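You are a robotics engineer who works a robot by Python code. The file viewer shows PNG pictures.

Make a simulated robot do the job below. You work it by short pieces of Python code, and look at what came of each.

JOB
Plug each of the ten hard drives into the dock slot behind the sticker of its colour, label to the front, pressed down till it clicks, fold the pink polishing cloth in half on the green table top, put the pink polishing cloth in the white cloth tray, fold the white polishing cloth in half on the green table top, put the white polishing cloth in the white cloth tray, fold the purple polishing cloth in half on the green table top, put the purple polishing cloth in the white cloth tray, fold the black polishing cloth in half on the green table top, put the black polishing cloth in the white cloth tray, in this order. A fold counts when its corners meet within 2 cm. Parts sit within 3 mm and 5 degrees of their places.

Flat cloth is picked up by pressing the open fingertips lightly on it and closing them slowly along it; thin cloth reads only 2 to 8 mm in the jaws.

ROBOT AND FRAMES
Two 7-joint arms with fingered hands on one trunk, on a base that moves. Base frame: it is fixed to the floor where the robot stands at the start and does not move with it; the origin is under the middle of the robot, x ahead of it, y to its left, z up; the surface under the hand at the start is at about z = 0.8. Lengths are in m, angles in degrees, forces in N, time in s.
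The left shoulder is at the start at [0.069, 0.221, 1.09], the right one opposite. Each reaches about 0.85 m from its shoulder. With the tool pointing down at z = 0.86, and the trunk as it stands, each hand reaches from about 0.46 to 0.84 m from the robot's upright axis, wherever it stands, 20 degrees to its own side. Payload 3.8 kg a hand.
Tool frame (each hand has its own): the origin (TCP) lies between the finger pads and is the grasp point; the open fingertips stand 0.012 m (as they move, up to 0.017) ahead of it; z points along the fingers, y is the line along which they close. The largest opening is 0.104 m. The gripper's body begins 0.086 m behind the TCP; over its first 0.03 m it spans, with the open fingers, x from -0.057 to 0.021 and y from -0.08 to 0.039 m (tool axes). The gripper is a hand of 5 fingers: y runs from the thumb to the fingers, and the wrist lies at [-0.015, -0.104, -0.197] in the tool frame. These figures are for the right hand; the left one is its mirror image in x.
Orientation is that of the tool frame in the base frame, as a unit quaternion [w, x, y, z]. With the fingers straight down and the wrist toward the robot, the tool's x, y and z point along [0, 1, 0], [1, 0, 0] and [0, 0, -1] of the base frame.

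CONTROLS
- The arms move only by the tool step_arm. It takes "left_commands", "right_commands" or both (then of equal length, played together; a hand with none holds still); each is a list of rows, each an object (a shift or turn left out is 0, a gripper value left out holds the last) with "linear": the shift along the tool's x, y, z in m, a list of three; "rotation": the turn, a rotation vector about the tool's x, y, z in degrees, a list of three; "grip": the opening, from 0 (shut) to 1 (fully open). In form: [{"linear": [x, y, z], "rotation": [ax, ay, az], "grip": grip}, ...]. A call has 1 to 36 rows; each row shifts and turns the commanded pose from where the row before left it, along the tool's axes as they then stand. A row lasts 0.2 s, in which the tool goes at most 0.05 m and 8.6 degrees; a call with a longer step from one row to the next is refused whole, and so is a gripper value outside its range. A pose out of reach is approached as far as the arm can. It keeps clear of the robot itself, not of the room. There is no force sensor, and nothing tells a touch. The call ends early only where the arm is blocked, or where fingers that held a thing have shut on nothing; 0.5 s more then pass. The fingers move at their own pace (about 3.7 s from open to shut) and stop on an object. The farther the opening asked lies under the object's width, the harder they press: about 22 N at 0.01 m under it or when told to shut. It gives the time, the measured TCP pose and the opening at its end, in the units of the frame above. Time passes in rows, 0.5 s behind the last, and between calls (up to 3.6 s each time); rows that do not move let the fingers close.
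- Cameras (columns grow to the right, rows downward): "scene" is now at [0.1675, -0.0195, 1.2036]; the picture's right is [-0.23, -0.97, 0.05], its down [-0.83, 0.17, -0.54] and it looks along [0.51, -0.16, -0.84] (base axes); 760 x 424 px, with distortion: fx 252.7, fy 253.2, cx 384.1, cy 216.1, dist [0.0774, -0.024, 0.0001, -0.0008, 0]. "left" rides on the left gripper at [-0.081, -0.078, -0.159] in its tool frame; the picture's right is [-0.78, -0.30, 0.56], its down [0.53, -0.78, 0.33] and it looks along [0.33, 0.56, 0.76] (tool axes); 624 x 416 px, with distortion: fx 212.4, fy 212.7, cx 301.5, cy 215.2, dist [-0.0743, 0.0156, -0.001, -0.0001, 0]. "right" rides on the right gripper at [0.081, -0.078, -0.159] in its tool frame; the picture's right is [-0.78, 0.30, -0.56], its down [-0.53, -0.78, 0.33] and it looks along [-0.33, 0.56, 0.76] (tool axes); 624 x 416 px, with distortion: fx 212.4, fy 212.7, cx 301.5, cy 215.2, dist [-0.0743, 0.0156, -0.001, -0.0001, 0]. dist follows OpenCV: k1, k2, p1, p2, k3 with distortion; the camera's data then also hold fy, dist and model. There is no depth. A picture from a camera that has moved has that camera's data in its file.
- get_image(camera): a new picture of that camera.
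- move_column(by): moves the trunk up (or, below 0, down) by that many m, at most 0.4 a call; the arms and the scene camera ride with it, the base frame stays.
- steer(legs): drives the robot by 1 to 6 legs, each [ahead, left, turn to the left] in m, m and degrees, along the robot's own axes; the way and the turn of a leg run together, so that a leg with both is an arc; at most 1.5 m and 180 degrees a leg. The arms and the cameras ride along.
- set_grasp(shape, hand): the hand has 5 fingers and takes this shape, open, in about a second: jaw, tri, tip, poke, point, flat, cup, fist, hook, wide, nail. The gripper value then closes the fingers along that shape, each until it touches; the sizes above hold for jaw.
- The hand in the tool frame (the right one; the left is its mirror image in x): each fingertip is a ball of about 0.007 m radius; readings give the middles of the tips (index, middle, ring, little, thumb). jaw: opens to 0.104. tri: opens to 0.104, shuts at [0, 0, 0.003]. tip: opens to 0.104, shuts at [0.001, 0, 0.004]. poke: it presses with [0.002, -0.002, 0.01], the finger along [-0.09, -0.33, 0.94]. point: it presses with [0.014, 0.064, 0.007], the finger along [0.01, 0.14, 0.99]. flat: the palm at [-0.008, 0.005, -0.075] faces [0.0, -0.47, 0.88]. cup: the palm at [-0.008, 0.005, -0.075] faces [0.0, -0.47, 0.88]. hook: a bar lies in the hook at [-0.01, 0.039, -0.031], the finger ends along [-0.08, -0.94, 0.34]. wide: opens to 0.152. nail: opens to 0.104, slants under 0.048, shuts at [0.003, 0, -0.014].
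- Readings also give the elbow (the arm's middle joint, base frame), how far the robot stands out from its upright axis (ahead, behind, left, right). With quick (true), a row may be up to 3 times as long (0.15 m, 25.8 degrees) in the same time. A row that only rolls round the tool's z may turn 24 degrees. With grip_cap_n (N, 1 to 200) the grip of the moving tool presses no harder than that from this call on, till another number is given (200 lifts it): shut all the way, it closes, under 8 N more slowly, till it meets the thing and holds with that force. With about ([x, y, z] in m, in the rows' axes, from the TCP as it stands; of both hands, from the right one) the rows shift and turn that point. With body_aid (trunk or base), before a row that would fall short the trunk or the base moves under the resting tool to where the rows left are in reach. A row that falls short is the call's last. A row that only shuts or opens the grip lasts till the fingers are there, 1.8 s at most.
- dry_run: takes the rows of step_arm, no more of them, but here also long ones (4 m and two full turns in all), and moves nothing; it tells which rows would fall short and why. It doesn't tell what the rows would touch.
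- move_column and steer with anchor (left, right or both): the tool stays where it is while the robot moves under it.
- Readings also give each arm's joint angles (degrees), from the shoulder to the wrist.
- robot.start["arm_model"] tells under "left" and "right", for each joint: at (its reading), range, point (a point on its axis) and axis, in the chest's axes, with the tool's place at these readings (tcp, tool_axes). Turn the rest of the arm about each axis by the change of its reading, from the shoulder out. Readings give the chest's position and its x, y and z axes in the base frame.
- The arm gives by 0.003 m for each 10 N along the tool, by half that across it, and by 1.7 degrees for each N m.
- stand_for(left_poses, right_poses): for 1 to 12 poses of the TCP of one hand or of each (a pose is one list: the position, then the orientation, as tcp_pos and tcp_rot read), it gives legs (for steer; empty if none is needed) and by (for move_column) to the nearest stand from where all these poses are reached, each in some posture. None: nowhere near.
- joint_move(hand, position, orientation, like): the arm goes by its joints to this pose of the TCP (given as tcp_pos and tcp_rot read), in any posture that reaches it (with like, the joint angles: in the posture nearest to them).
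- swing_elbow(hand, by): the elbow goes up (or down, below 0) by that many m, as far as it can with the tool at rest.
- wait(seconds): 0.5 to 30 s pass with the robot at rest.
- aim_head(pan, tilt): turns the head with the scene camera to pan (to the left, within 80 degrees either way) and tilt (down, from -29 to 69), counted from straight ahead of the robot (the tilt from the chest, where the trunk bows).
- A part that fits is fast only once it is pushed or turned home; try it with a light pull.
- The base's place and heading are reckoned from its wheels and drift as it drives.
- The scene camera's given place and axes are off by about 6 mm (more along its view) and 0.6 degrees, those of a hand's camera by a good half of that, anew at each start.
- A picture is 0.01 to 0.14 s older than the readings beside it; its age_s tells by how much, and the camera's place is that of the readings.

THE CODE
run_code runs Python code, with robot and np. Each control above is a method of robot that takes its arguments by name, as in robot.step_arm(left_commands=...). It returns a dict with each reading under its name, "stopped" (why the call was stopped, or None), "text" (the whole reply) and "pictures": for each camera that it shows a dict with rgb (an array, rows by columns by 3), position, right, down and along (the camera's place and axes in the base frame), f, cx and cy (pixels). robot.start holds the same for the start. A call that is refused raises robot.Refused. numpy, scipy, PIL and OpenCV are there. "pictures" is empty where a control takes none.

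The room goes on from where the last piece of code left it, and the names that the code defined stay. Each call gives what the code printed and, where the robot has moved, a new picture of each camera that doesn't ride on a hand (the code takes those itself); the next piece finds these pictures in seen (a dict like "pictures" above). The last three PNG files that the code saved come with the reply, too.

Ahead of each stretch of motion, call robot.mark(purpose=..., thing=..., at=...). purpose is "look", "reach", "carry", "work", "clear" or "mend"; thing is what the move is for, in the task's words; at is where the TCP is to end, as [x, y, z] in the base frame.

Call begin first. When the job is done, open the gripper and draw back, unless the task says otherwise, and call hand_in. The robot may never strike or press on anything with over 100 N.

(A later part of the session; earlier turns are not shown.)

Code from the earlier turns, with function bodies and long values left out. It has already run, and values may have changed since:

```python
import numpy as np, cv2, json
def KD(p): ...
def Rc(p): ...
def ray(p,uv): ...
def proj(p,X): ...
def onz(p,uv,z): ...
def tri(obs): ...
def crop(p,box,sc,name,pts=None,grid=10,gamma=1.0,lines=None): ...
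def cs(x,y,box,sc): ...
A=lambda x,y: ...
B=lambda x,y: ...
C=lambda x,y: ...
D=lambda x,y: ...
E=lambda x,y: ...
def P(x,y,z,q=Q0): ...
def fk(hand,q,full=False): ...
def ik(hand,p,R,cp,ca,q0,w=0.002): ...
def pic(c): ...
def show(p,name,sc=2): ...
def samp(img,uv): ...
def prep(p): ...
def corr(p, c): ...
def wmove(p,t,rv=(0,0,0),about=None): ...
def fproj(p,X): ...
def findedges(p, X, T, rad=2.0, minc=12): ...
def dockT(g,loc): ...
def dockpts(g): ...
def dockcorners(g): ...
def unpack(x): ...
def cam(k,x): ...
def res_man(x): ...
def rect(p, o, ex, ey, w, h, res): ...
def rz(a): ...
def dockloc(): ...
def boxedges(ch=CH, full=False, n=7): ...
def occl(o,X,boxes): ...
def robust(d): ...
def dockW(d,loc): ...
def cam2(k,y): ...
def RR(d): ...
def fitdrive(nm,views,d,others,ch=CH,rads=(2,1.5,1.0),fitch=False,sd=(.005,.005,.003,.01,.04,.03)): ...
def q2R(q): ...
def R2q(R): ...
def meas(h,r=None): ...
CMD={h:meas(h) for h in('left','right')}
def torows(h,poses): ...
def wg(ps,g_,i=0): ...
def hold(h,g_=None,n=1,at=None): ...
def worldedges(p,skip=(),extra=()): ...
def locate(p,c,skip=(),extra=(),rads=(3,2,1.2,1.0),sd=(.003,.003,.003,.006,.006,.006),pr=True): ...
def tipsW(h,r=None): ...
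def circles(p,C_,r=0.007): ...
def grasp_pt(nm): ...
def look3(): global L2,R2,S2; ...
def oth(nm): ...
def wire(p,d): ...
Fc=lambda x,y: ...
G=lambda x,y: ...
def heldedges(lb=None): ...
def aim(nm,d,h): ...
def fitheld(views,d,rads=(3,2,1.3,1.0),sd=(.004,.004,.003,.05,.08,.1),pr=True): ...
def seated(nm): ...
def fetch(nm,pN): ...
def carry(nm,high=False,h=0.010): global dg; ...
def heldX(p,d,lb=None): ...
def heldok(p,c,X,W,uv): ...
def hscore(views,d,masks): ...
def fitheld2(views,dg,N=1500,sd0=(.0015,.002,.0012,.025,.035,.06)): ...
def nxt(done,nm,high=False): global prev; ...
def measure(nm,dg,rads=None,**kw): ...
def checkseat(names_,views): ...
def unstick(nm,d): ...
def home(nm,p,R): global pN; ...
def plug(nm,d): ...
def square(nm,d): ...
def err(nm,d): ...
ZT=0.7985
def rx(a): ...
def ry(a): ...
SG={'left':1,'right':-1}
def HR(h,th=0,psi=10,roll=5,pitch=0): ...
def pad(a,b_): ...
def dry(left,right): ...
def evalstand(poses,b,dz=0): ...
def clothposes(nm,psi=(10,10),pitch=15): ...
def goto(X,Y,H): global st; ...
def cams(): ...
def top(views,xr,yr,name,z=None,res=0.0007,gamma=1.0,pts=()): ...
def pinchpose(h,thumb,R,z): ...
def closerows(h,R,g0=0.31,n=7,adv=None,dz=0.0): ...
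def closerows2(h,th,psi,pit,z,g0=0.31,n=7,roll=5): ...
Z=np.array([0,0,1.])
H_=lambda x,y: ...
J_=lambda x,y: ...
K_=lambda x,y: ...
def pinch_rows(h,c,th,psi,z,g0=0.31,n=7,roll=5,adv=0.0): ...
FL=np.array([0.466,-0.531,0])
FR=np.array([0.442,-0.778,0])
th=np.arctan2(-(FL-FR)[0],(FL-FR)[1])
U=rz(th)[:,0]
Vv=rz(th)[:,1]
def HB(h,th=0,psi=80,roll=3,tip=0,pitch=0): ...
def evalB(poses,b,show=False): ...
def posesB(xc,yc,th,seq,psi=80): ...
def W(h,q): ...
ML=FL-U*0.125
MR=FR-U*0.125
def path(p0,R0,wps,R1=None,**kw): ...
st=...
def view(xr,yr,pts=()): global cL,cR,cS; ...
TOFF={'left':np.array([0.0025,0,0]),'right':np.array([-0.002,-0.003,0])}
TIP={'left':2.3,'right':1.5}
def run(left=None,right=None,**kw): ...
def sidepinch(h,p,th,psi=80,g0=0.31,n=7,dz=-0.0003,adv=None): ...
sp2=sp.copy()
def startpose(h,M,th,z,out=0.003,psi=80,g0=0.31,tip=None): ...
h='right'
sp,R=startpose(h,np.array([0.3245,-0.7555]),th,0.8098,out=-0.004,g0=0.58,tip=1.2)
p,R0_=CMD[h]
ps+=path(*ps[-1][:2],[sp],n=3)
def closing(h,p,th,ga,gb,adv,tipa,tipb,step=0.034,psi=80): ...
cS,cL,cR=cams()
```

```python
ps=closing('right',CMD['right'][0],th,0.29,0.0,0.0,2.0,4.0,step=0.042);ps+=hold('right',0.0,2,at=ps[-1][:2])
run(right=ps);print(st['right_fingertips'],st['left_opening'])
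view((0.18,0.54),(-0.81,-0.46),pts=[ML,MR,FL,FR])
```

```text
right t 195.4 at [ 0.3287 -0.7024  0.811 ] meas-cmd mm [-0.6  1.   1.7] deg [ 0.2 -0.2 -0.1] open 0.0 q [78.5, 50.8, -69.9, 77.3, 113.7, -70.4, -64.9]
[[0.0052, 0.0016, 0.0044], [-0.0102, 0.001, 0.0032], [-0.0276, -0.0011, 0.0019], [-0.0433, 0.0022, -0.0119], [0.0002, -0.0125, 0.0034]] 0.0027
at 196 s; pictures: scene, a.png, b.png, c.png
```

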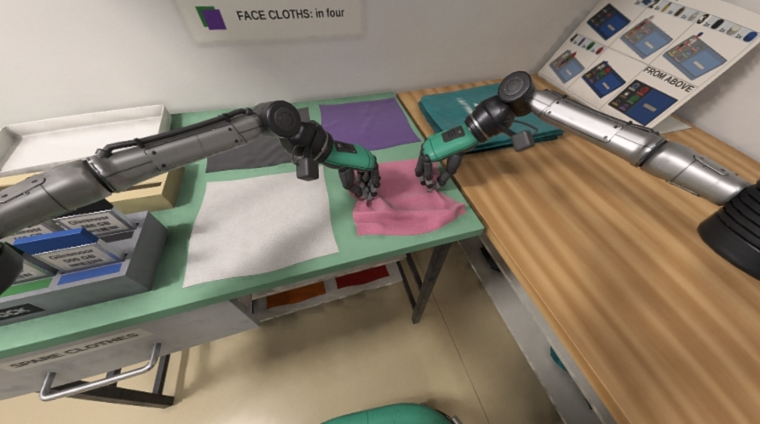

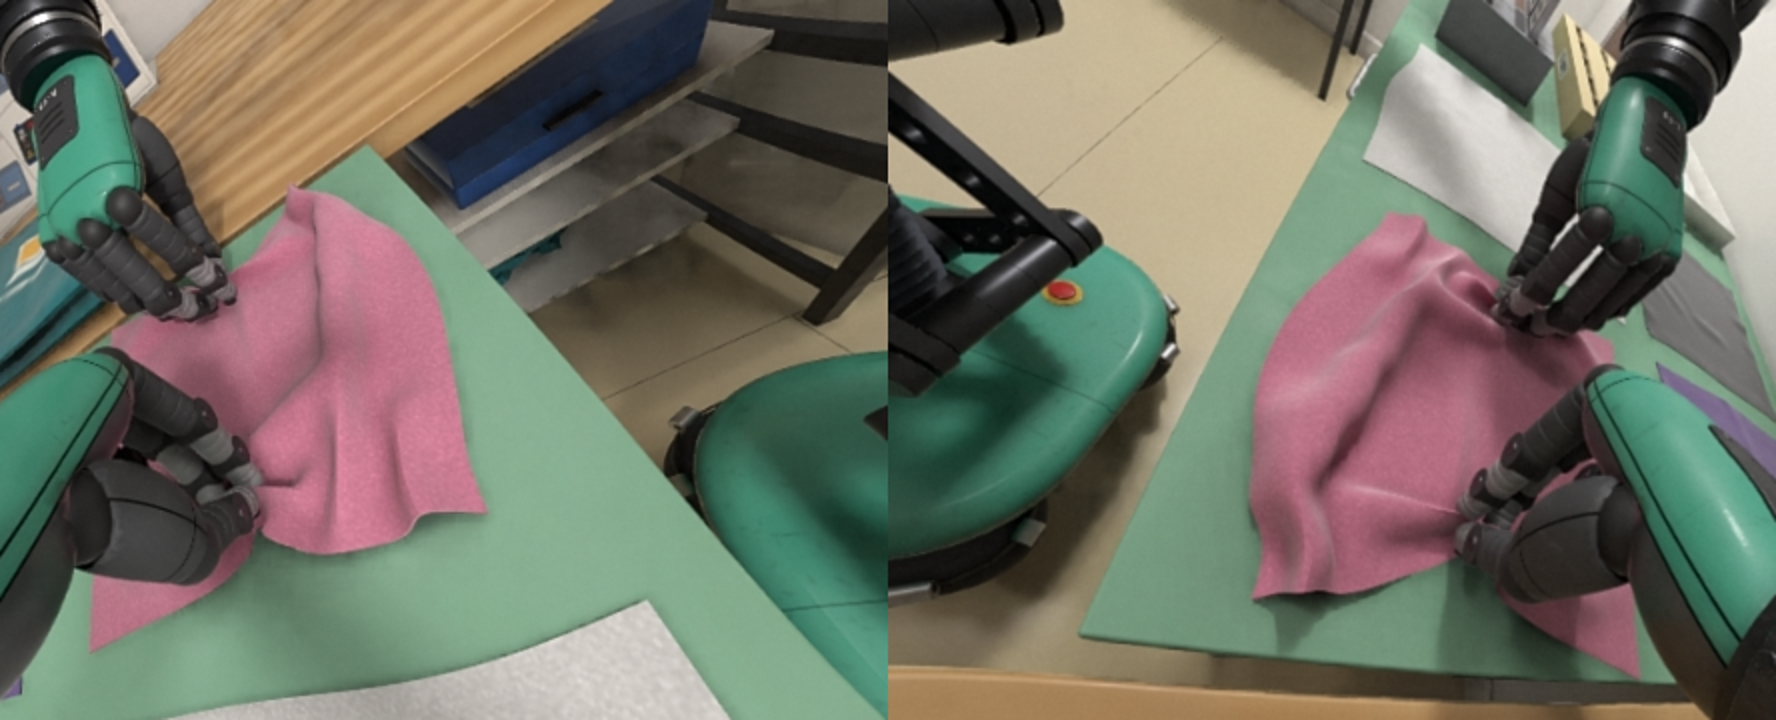

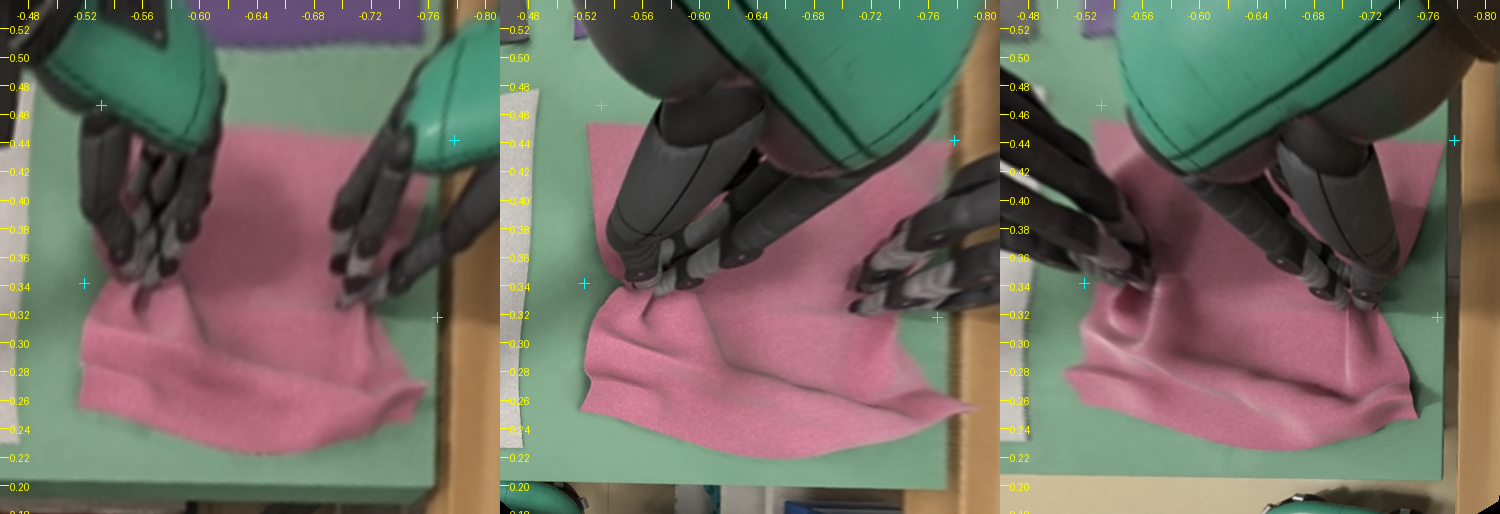

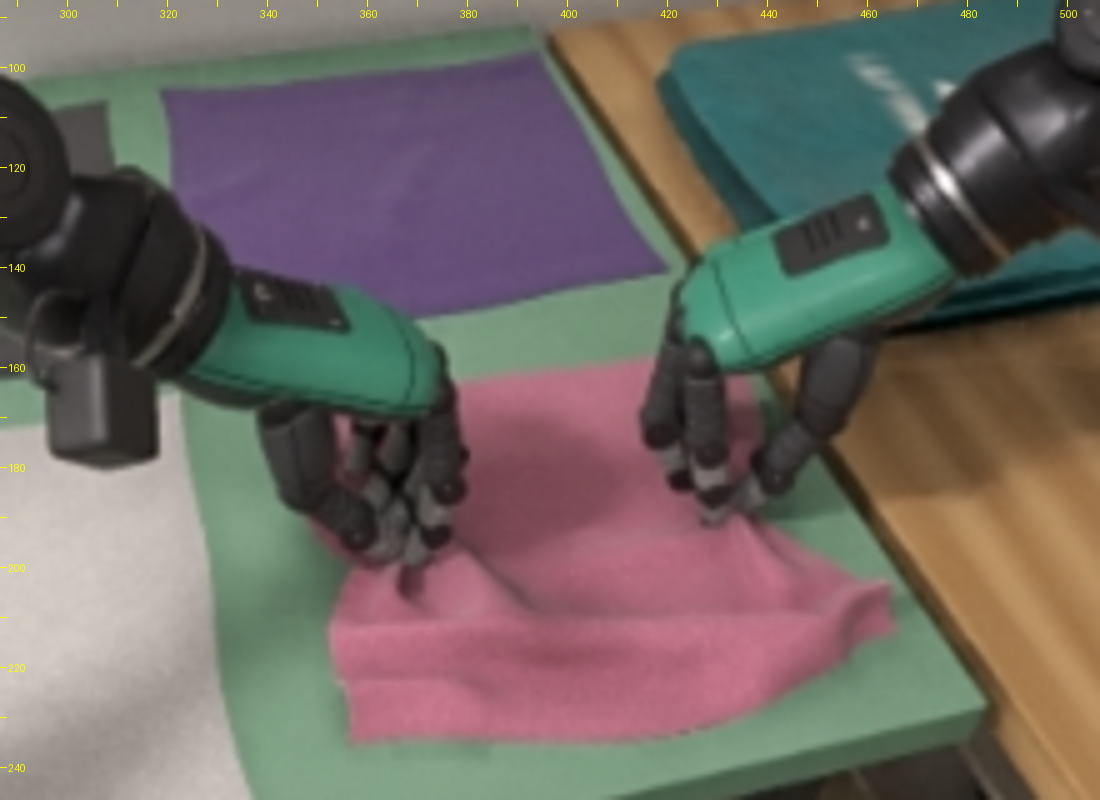

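```python
P0={h:CMD[h][0].copy() for h in SG}
robot.mark(purpose='work',thing='pink polishing cloth',at=(P0['left']+Z*0.06).tolist())
ps={h:path(*CMD[h],[P0[h]+Z*0.02,P0[h]+Z*0.06+Vv*SG[h]*0.015+U*0.01],HB(h,th,tip=3),rad=0.02,v=0.06,a=0.1,n=7) for h in SG}
run(**ps);print(st['left_fingertips'],st['right_fingertips'])
view((0.18,0.54),(-0.81,-0.46))
```

```text
left t 197.5 at [ 0.3514 -0.543   0.8713] meas-cmd mm [-0.7 -1.4  1.3] deg [-0.2  0.1 -0.4] open 0.0021 q [94.1, 25.9, -83.2, 79.3, 104.1, -57.2, -30.2]
right t 197.5 at [ 0.3372 -0.7172  0.8701] meas-cmd mm [-0.6  2.1  0.8] deg [ 0.7 -0.1  0.1] open 0.0 q [84.0, 50.4, -67.2, 75.2, 113.8, -77.8, -62.1]
[[-0.0059, 0.0118, 0.0051], [0.0113, 0.0075, 0.0038], [0.0267, 0.0025, 0.0011], [0.043, 0.0056, -0.0112], [-0.0024, 0.001, -0.0013]] [[0.0065, 0.0045, 0.0053], [-0.0126, 0.0021, 0.003], [-0.0276, -0.0011, 0.0019], [-0.0433, 0.0022, -0.0119], [-0.0003, -0.0094, 0.0031]]
at 198 s; pictures: scene, a.png, b.png, c.png
```

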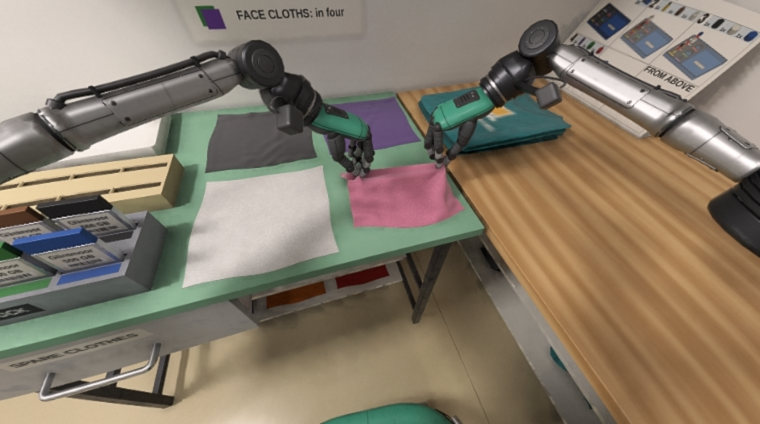

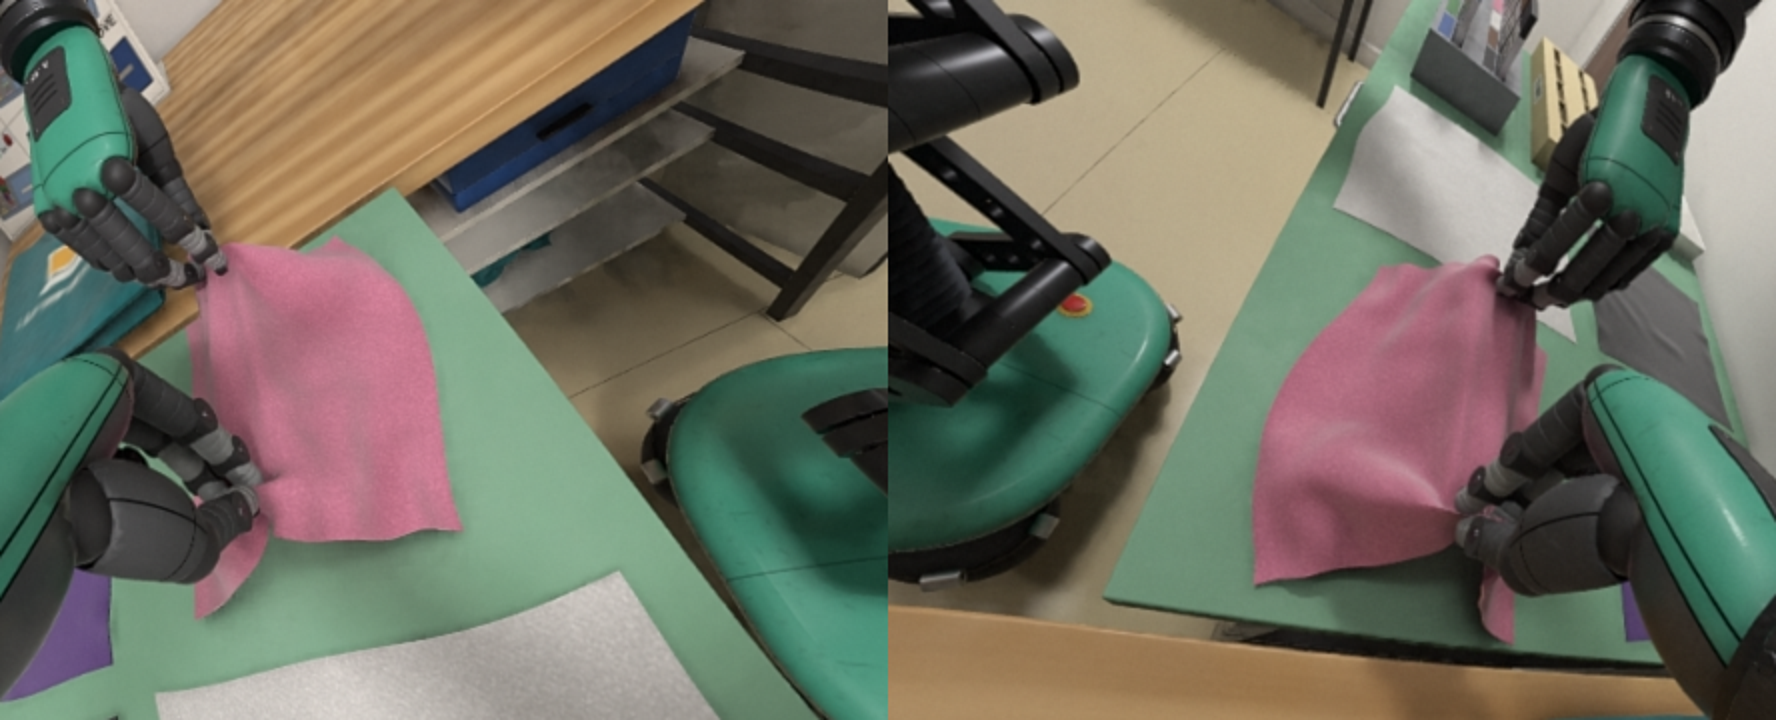

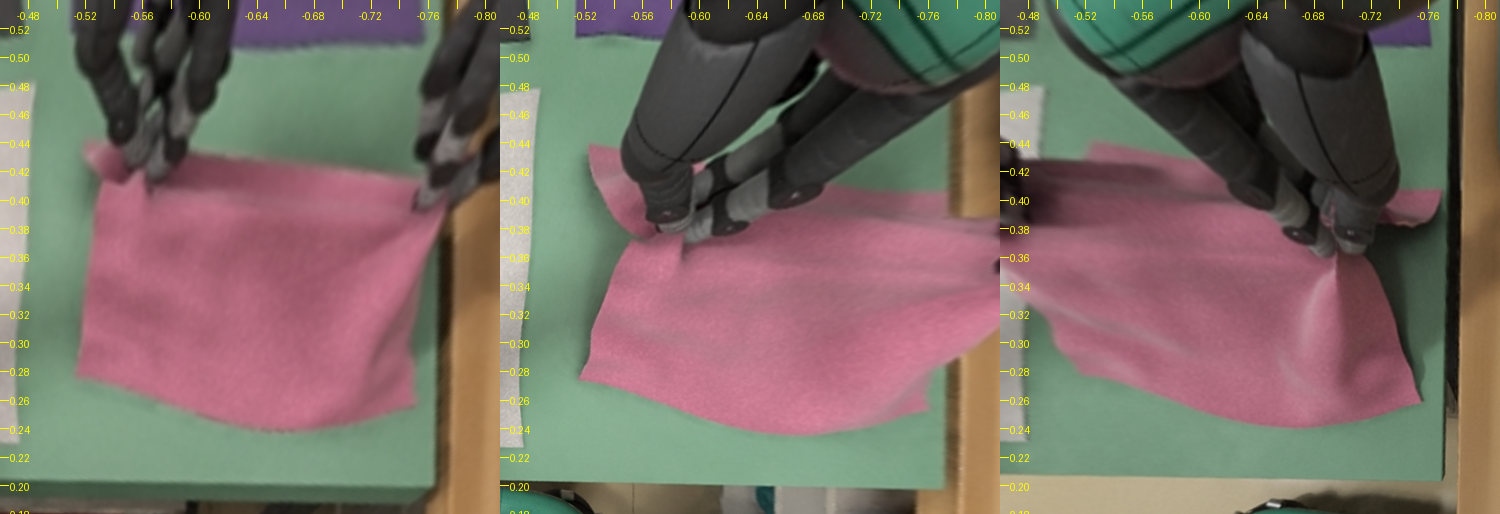

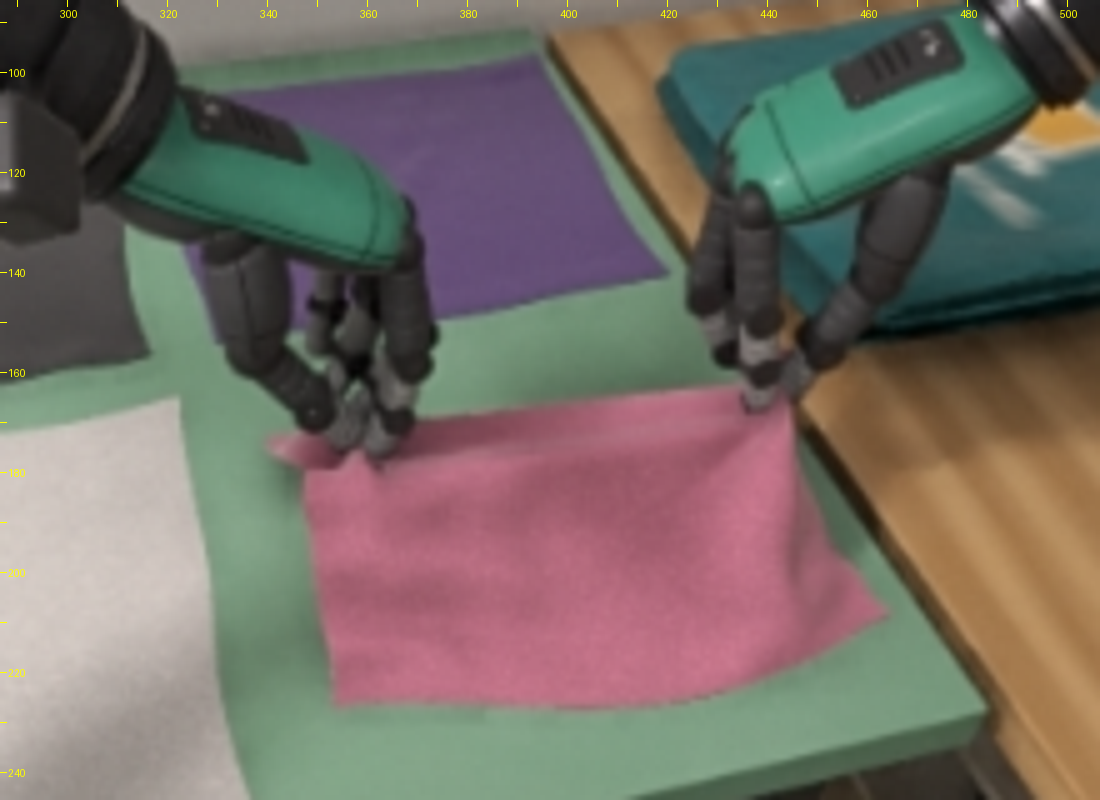

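```python
def pair(c,th,half):
    return {h:np.array(c,float)+rz(th)[:,1]*SG[h]*half for h in SG}
def grip_center():
    return (CMD['left'][0]+CMD['right'][0])/2,np.linalg.norm(CMD['left'][0]-CMD['right'][0])/2
def both(wps,th,half,pitch=0,psi=80,tip=3,**kw):
    W_=[pair(w,th,half) for w in wps]
    out={h:path(*CMD[h],[w[h] for w in W_],HB(h,th,psi,tip=tip,pitch=pitch),**kw) for h in SG}
    if len(out['left'])!=len(out['right']):
        kw['n']=max(len(v) for v in out.values());out={h:path(*CMD[h],[w[h] for w in W_],HB(h,th,psi,tip=tip,pitch=pitch),**kw) for h in SG}
    return out
c,half=grip_center();print(c,half);half=0.0845
th=-0.05
robot.mark(purpose='work',thing='pink polishing cloth',at=[0.43,-0.54,0.96])
run(**both([[0.37,-0.627,0.93],[0.42,-0.627,0.962]],th,half,v=0.1,a=0.15,rad=0.04));print(st['left_opening'],st['right_opening'])
view((0.18,0.54),(-0.81,-0.46))
```

```text
[ 0.34497055 -0.63042956  0.86965   ] 0.08912495408643813
left t 200.2 at [ 0.4243 -0.5432  0.9619] meas-cmd mm [ 0.1 -0.6 -0.1] deg [-0.2  0.  -0.4] open 0.0021 q [102.9, 14.5, -78.5, 53.2, 110.4, -69.4, -38.6]
right t 200.2 at [ 0.4149 -0.7109  0.9623] meas-cmd mm [-0.9  0.5  0.3] deg [ 0.5 -0.1 -0.1] open 0.0 q [100.5, 27.3, -67.5, 37.2, 111.6, -93.3, -70.9]
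0.0021 0.0
at 201 s; pictures: scene, a.png, b.png, c.png
```

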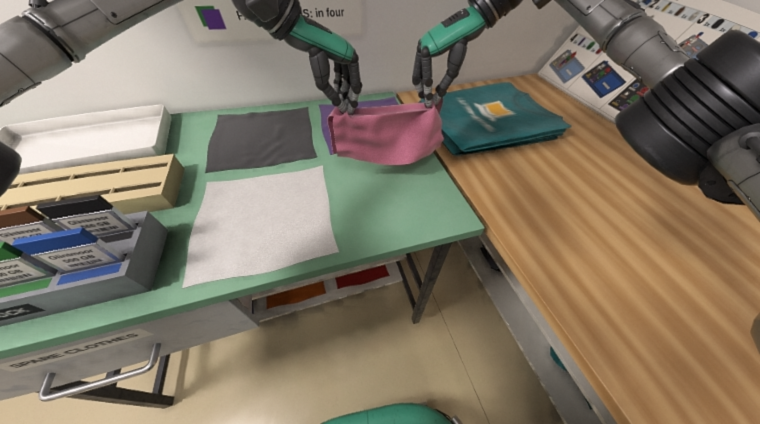

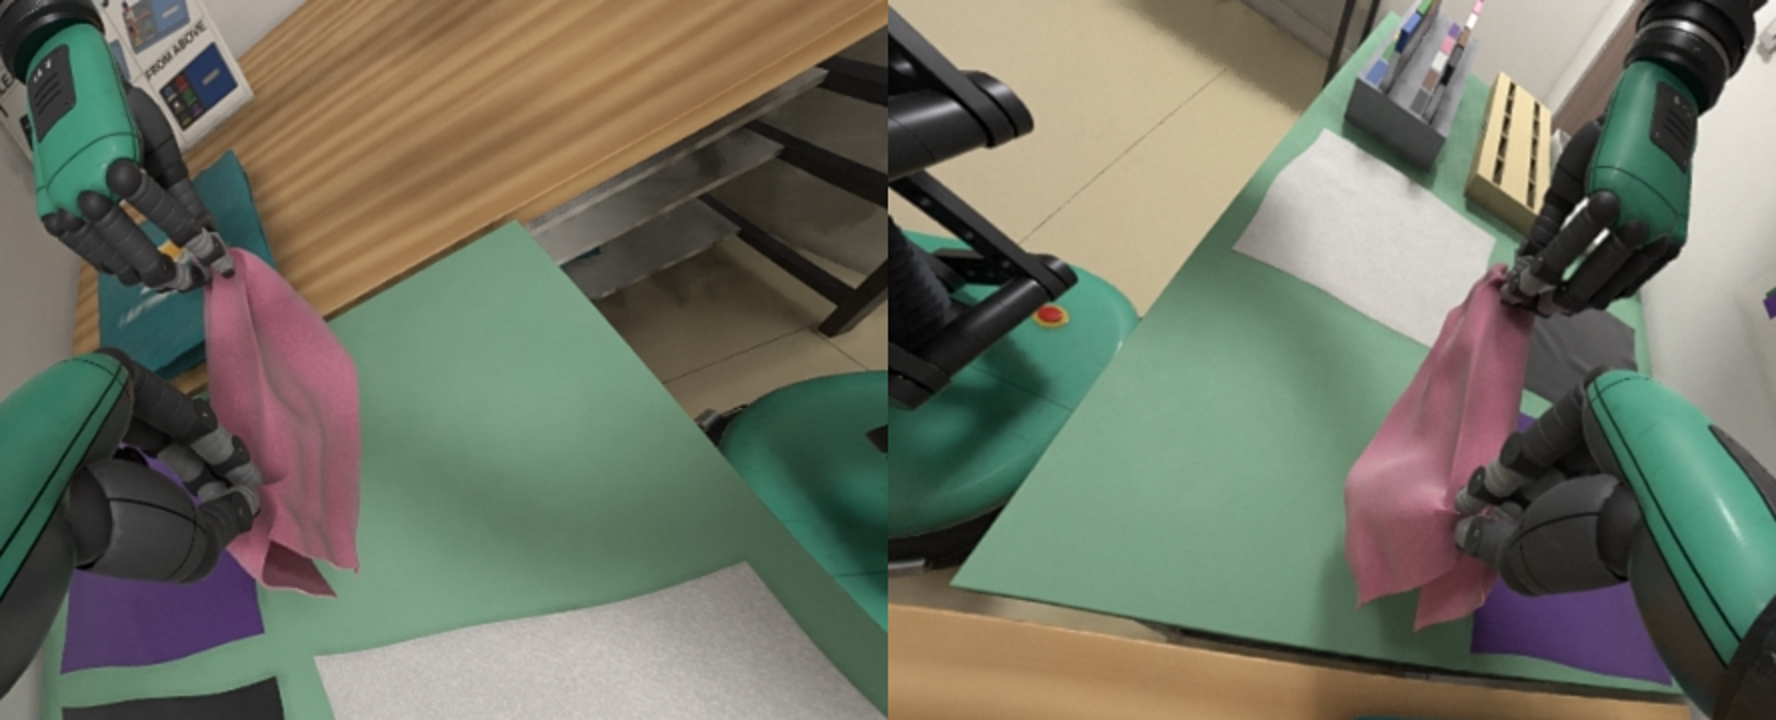

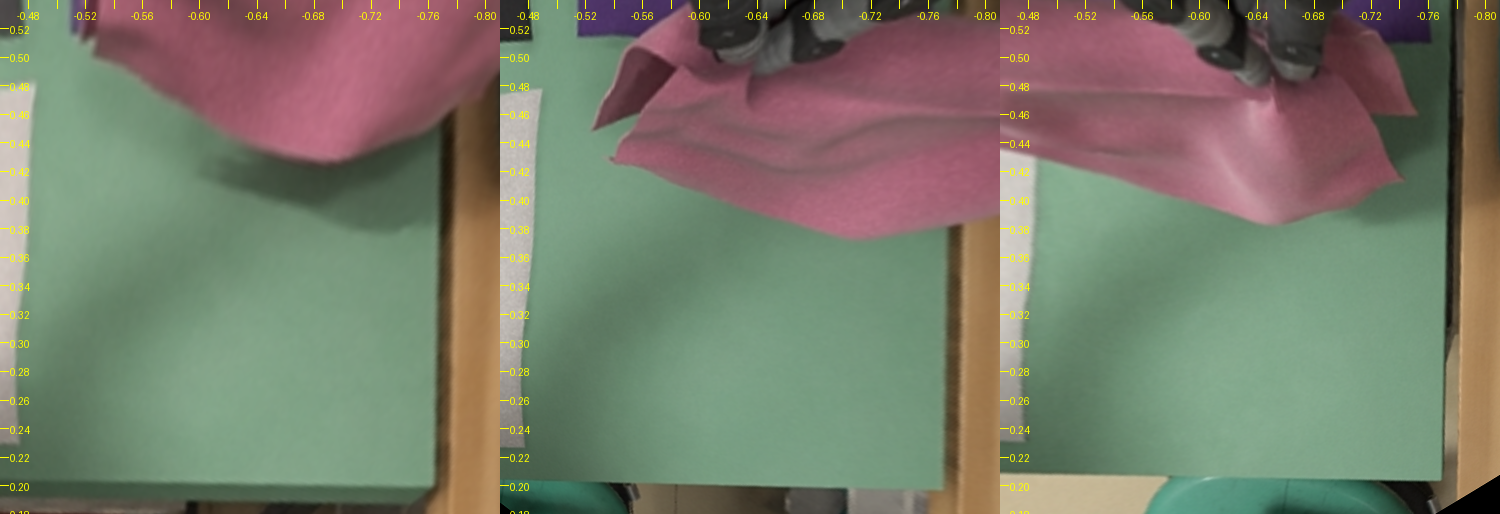

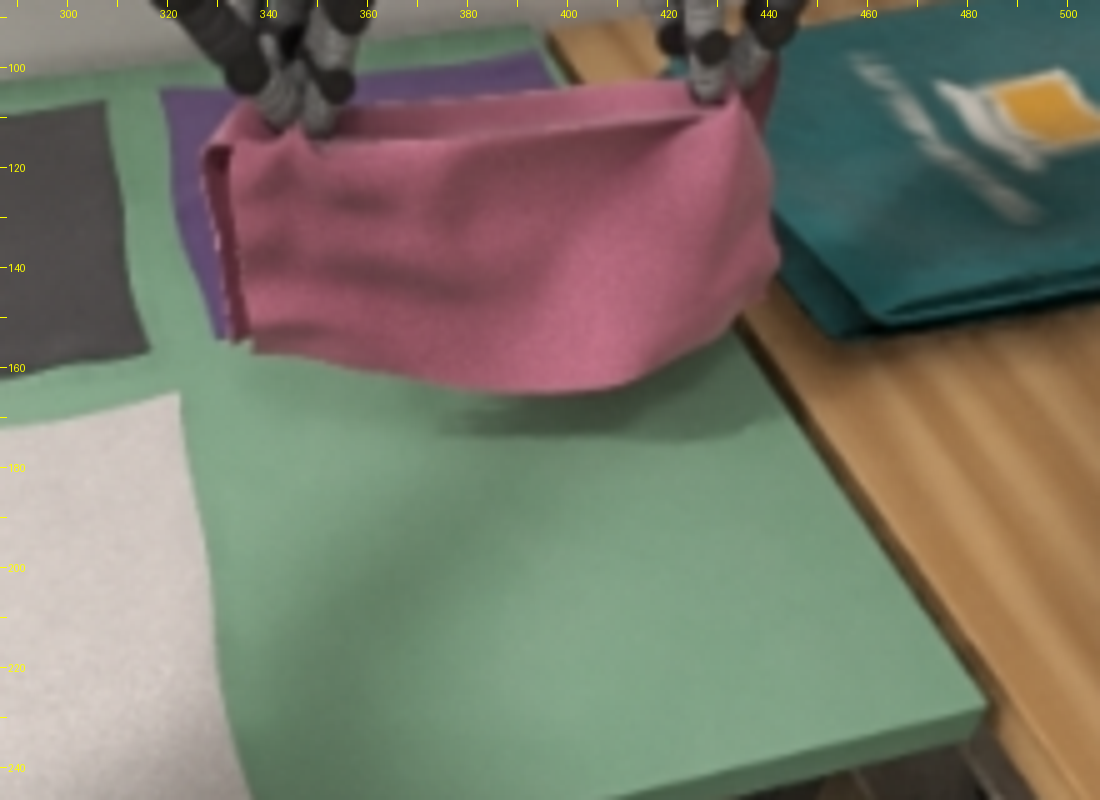

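```python
c_=fproj(cS,np.array([[0.36,-0.635,ZT+0.03]]))[0].astype(int);K_=lambda x,y:cs(x,y,(max(0,c_[0]-110),max(0,c_[1]-90)),5)
print('L near',tri([(cL,H_(359,572)),(cS,K_(252,354))]))
print('L far',tri([(cL,H_(337,596)),(cS,K_(230,346))]))
print('R near',tri([(cR,J_(1359,607)),(cL,H_(352,358))]),tri([(cR,J_(1359,607)),(cS,K_(779,262))]))
print('near mid',tri([(cR,J_(1345,490)),(cS,K_(620,385))]))
for z in(0.82,0.84,0.86):print(z,onz(cR,J_(1416,630),z).round(3),onz(cR,J_(1359,607),z).round(3))
print(tipsW('left').round(3),tipsW('right').round(3))
crop(cL,(270,180,400,320),7,'a.png',gamma=0.8);crop(cR,(210,200,340,340),7,'b.png',gamma=0.8);crop(cL,(250,90,380,230),7,'c.png',gamma=0.8)
```

```text
L near (array([ 0.40572482, -0.5168956 ,  0.87367413]), [array([1. , 2.1]), array([ 1.1, -0.5])])
L far (array([ 0.4253857 , -0.51010631,  0.86431692]), [array([0.8, 1.9]), array([ 1. , -0.4])])
R near (array([ 0.3956333 , -0.73715216,  0.78550233]), [array([-14.7,  -5.1]), array([-11.5,   2.3])]) (array([ 0.39469061, -0.75075509,  0.8788337 ]), [array([ 1.8, -1.3]), array([0.9, 0.5])])
near mid (array([ 0.37845883, -0.6734869 ,  0.84076108]), [array([ 1.7, -1. ]), array([0.9, 0.7])])
0.82 [ 0.453 -0.753  0.82 ] [ 0.409 -0.745  0.82 ]
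0.84 [ 0.445 -0.755  0.84 ] [ 0.404 -0.747  0.84 ]
0.86 [ 0.436 -0.757  0.86 ] [ 0.398 -0.75   0.86 ]
[[ 0.42  -0.556  0.958]
 [ 0.436 -0.55   0.958]
 [ 0.451 -0.543  0.96 ]
 [ 0.468 -0.543  0.971]
 [ 0.422 -0.544  0.963]] [[ 0.409 -0.705  0.958]
 [ 0.427 -0.713  0.959]
 [ 0.441 -0.718  0.959]
 [ 0.458 -0.719  0.972]
 [ 0.413 -0.72   0.959]]
at 201 s; pictures: a.png, b.png, c.png
```

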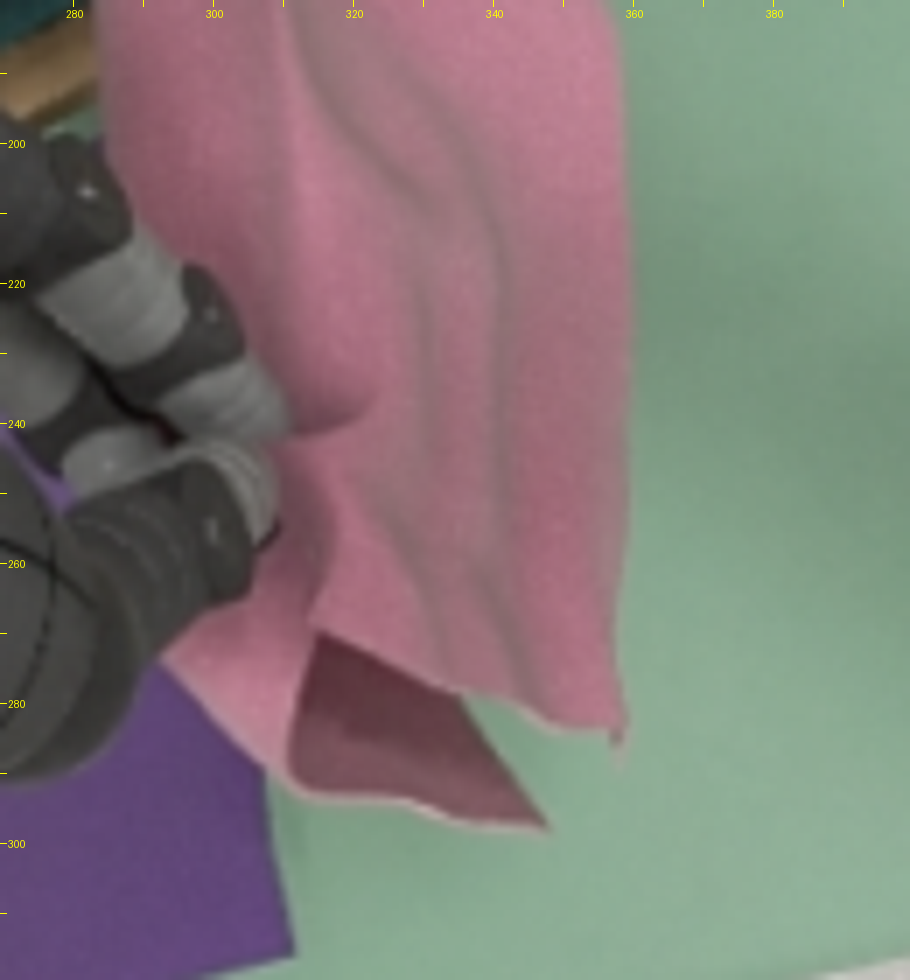

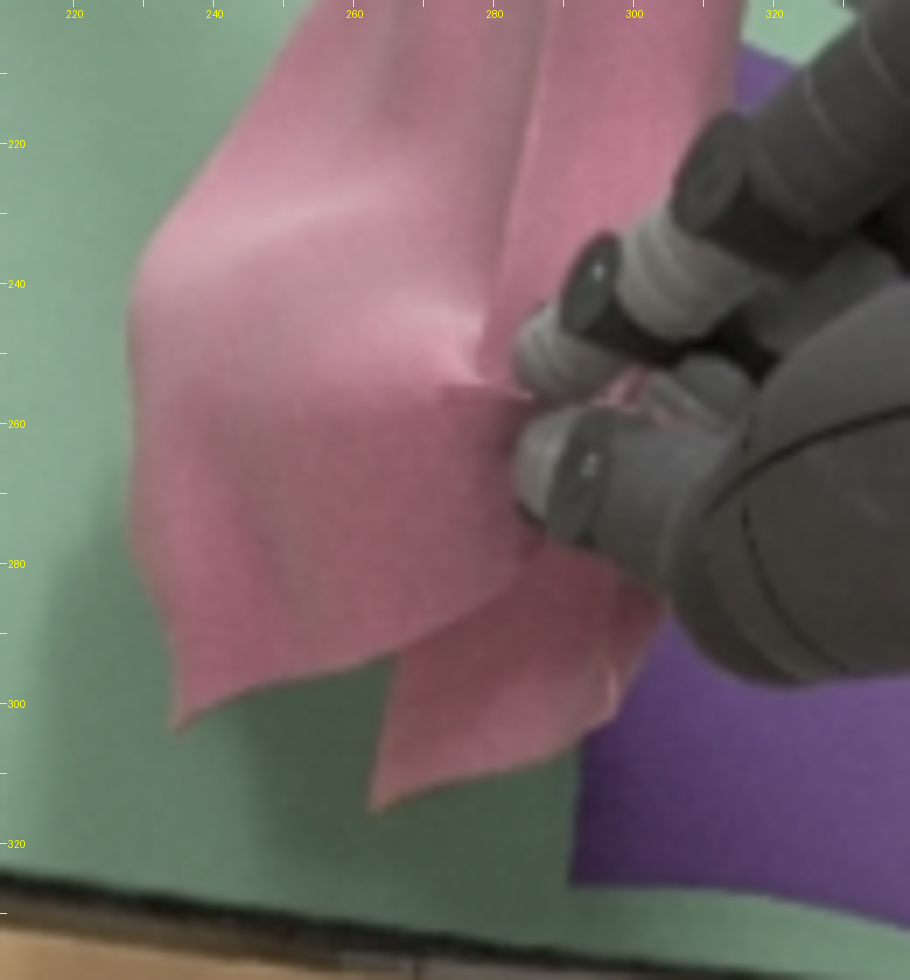

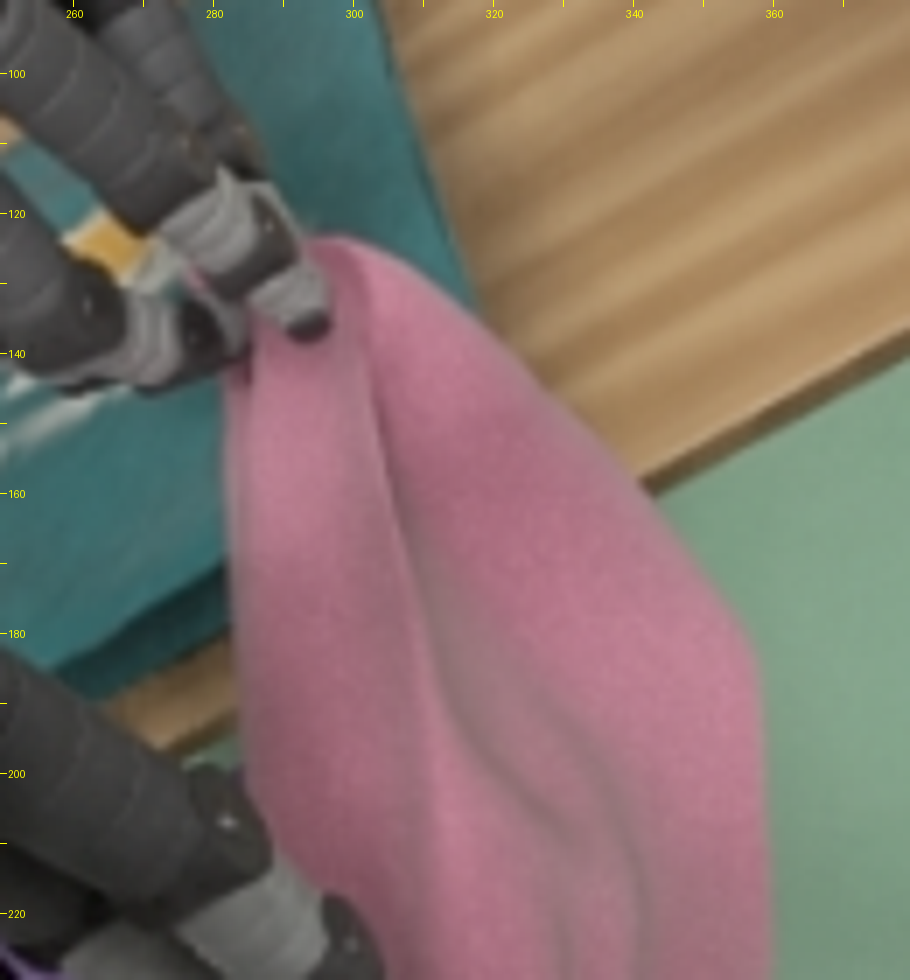

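```python
robot.mark(purpose='work',thing='pink polishing cloth',at=[0.44,-0.543,0.816])
a=both([[0.27,-0.622,0.945]],th,half,v=0.12,a=0.2)
run(**a,quiet=True)
run(**both([[0.30,-0.623,0.905],[0.385,-0.627,0.835],[0.44,-0.63,0.818]],th,half,v=0.08,a=0.12,rad=0.04))
view((0.18,0.54),(-0.81,-0.46))
```

```text
left t 207.0 at [ 0.4412 -0.5466  0.819 ] meas-cmd mm [-3. -1.  1.] deg [-0.2  0.2 -0.4] open 0.002 q [90.0, 9.1, -79.2, 42.2, 108.1, -61.1, -51.1]
right t 207.0 at [ 0.4298 -0.7125  0.8207] meas-cmd mm [-6.   1.9  2.7] deg [ 0.3 -0.2  0.1] open 0.0 q [92.7, 13.4, -68.2, 9.9, 109.7, -87.7, -91.6]
at 207 s; pictures: scene, a.png, b.png, c.png
```

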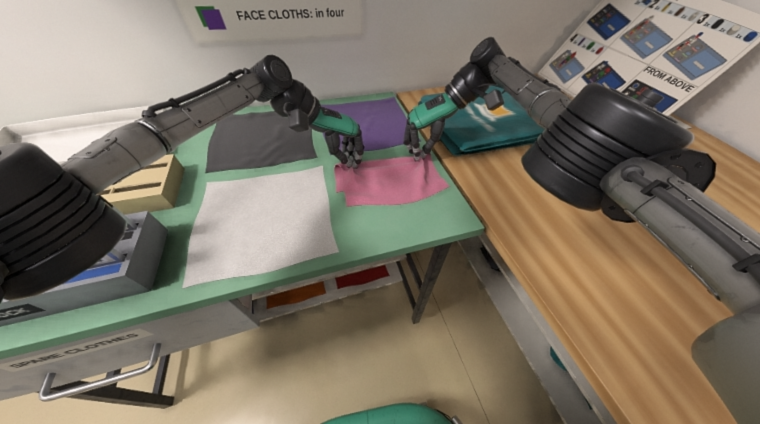

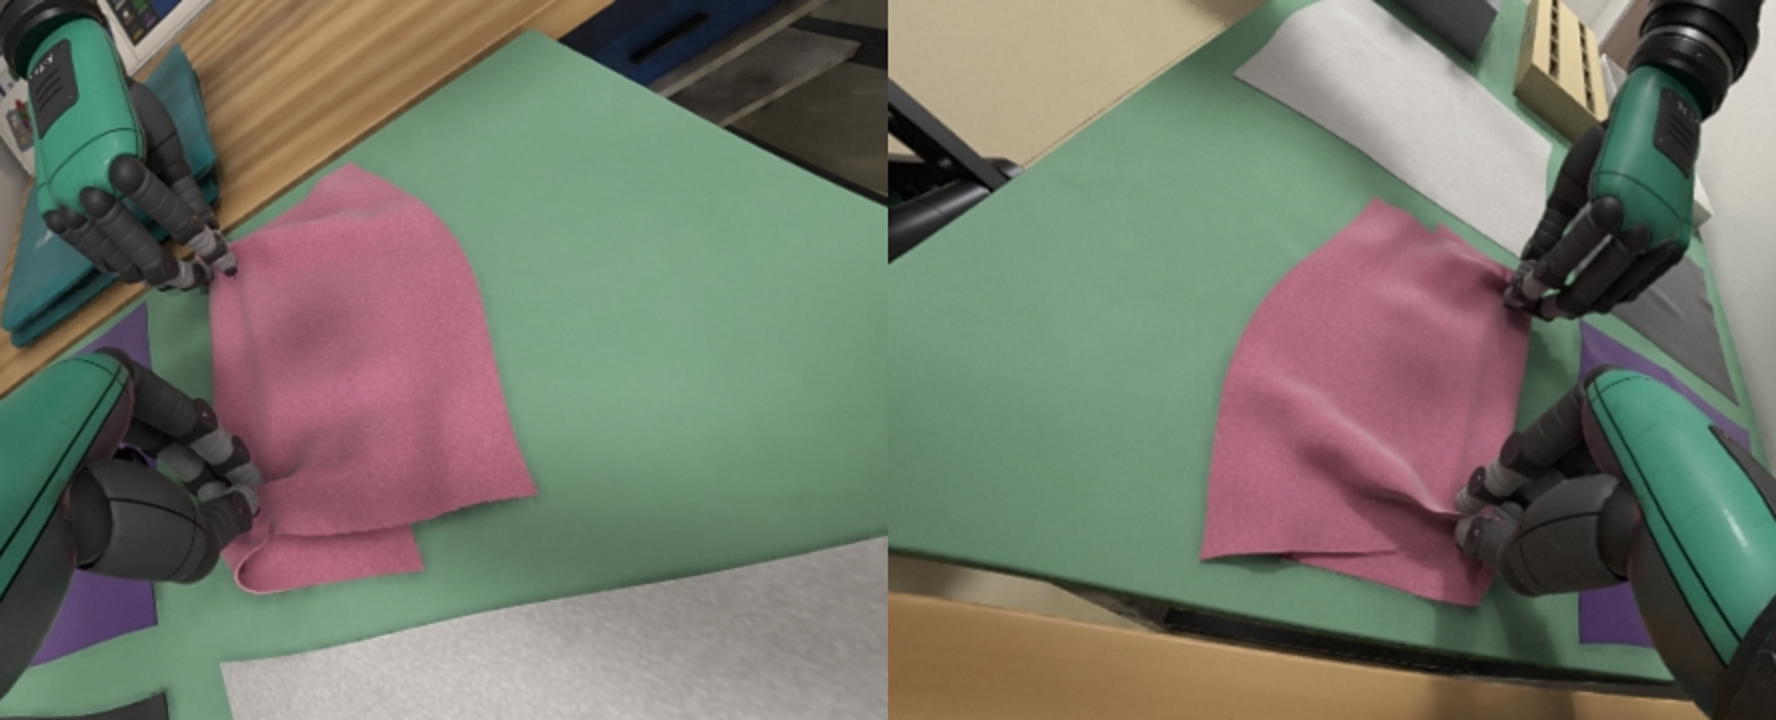

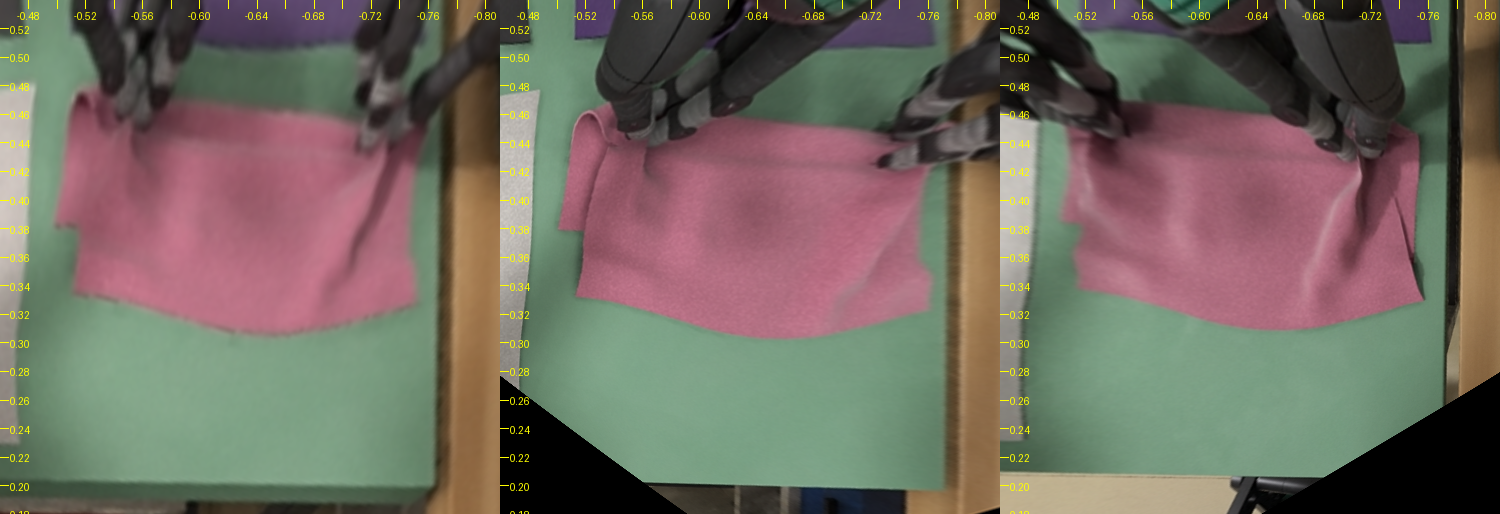

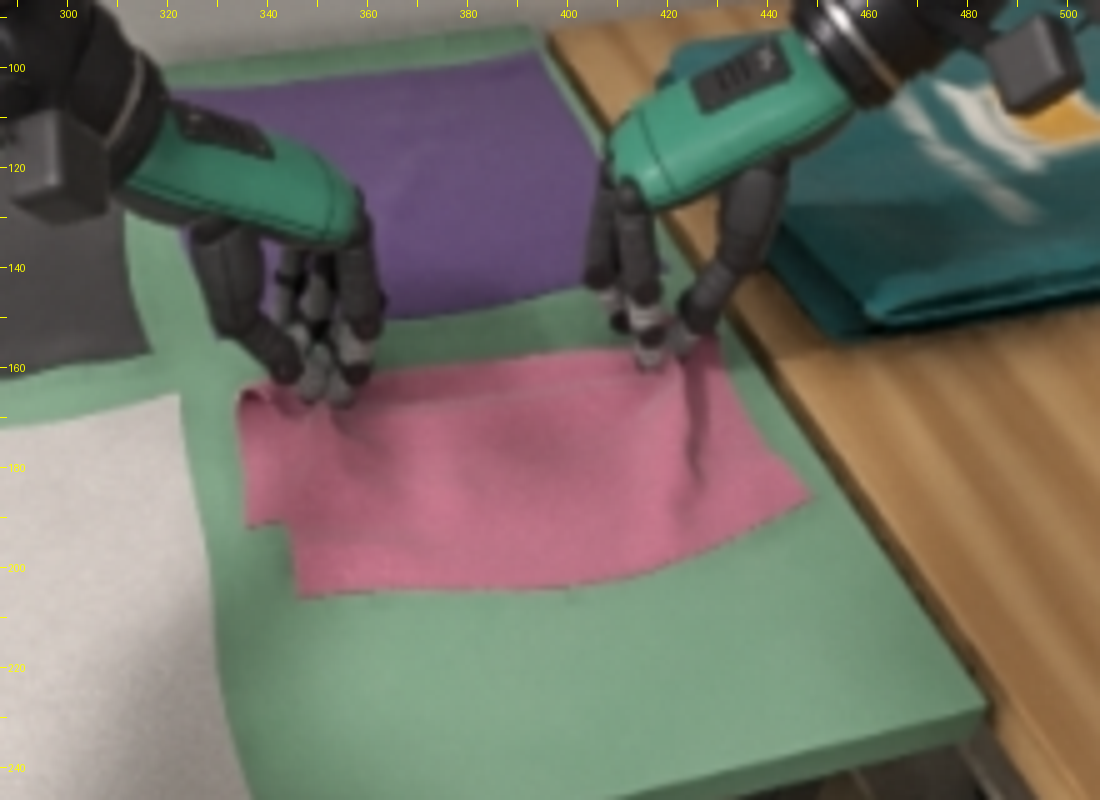

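```python
for h in SG:CMD[h]=(CMD[h][0],CMD[h][1])
robot.mark(purpose='clear',thing='pink polishing cloth',at=(CMD['left'][0]+[-0.12,0,0.05]).tolist())
run(**{h:hold(h,0.2,1) for h in SG},quiet=True)
ps={h:wg(path(*CMD[h],[CMD[h][0]+Z*0.04-U*0.005,CMD[h][0]+Z*0.055-U*0.12+Vv*SG[h]*0.005],HB(h,th,tip=1.2),rad=0.035,v=0.15,a=0.3,n=7),0.58,2) for h in SG}
run(**ps)
robot.mark(purpose='mend',thing='pink polishing cloth',at=[0.42,-0.545,0.87])
goto(-0.10,-0.423,-8);print(st['left_elbow'],st['right_elbow'])
view((0.2,0.56),(-0.81,-0.46))
```

```text
left t 209.9 at [ 0.323  -0.5289  0.8736] meas-cmd mm [-2.3  0.1  0.6] deg [ 0.1 -0.   0. ] open 0.06 q [96.5, 31.0, -86.4, 90.0, 100.1, -55.1, -19.7]
right t 209.9 at [ 0.3093 -0.7068  0.8751] meas-cmd mm [-6.6  1.   2.1] deg [ 0.3 -0.  -0.2] open 0.0598 q [83.6, 54.0, -67.4, 83.8, 112.8, -78.0, -58.9]
base [-0.1011, -0.4263, -8.2] None
[0.2771, -0.128, 1.066] [0.0909, -0.8969, 1.0399]
at 212 s; pictures: scene, a.png, b.png, c.png
```

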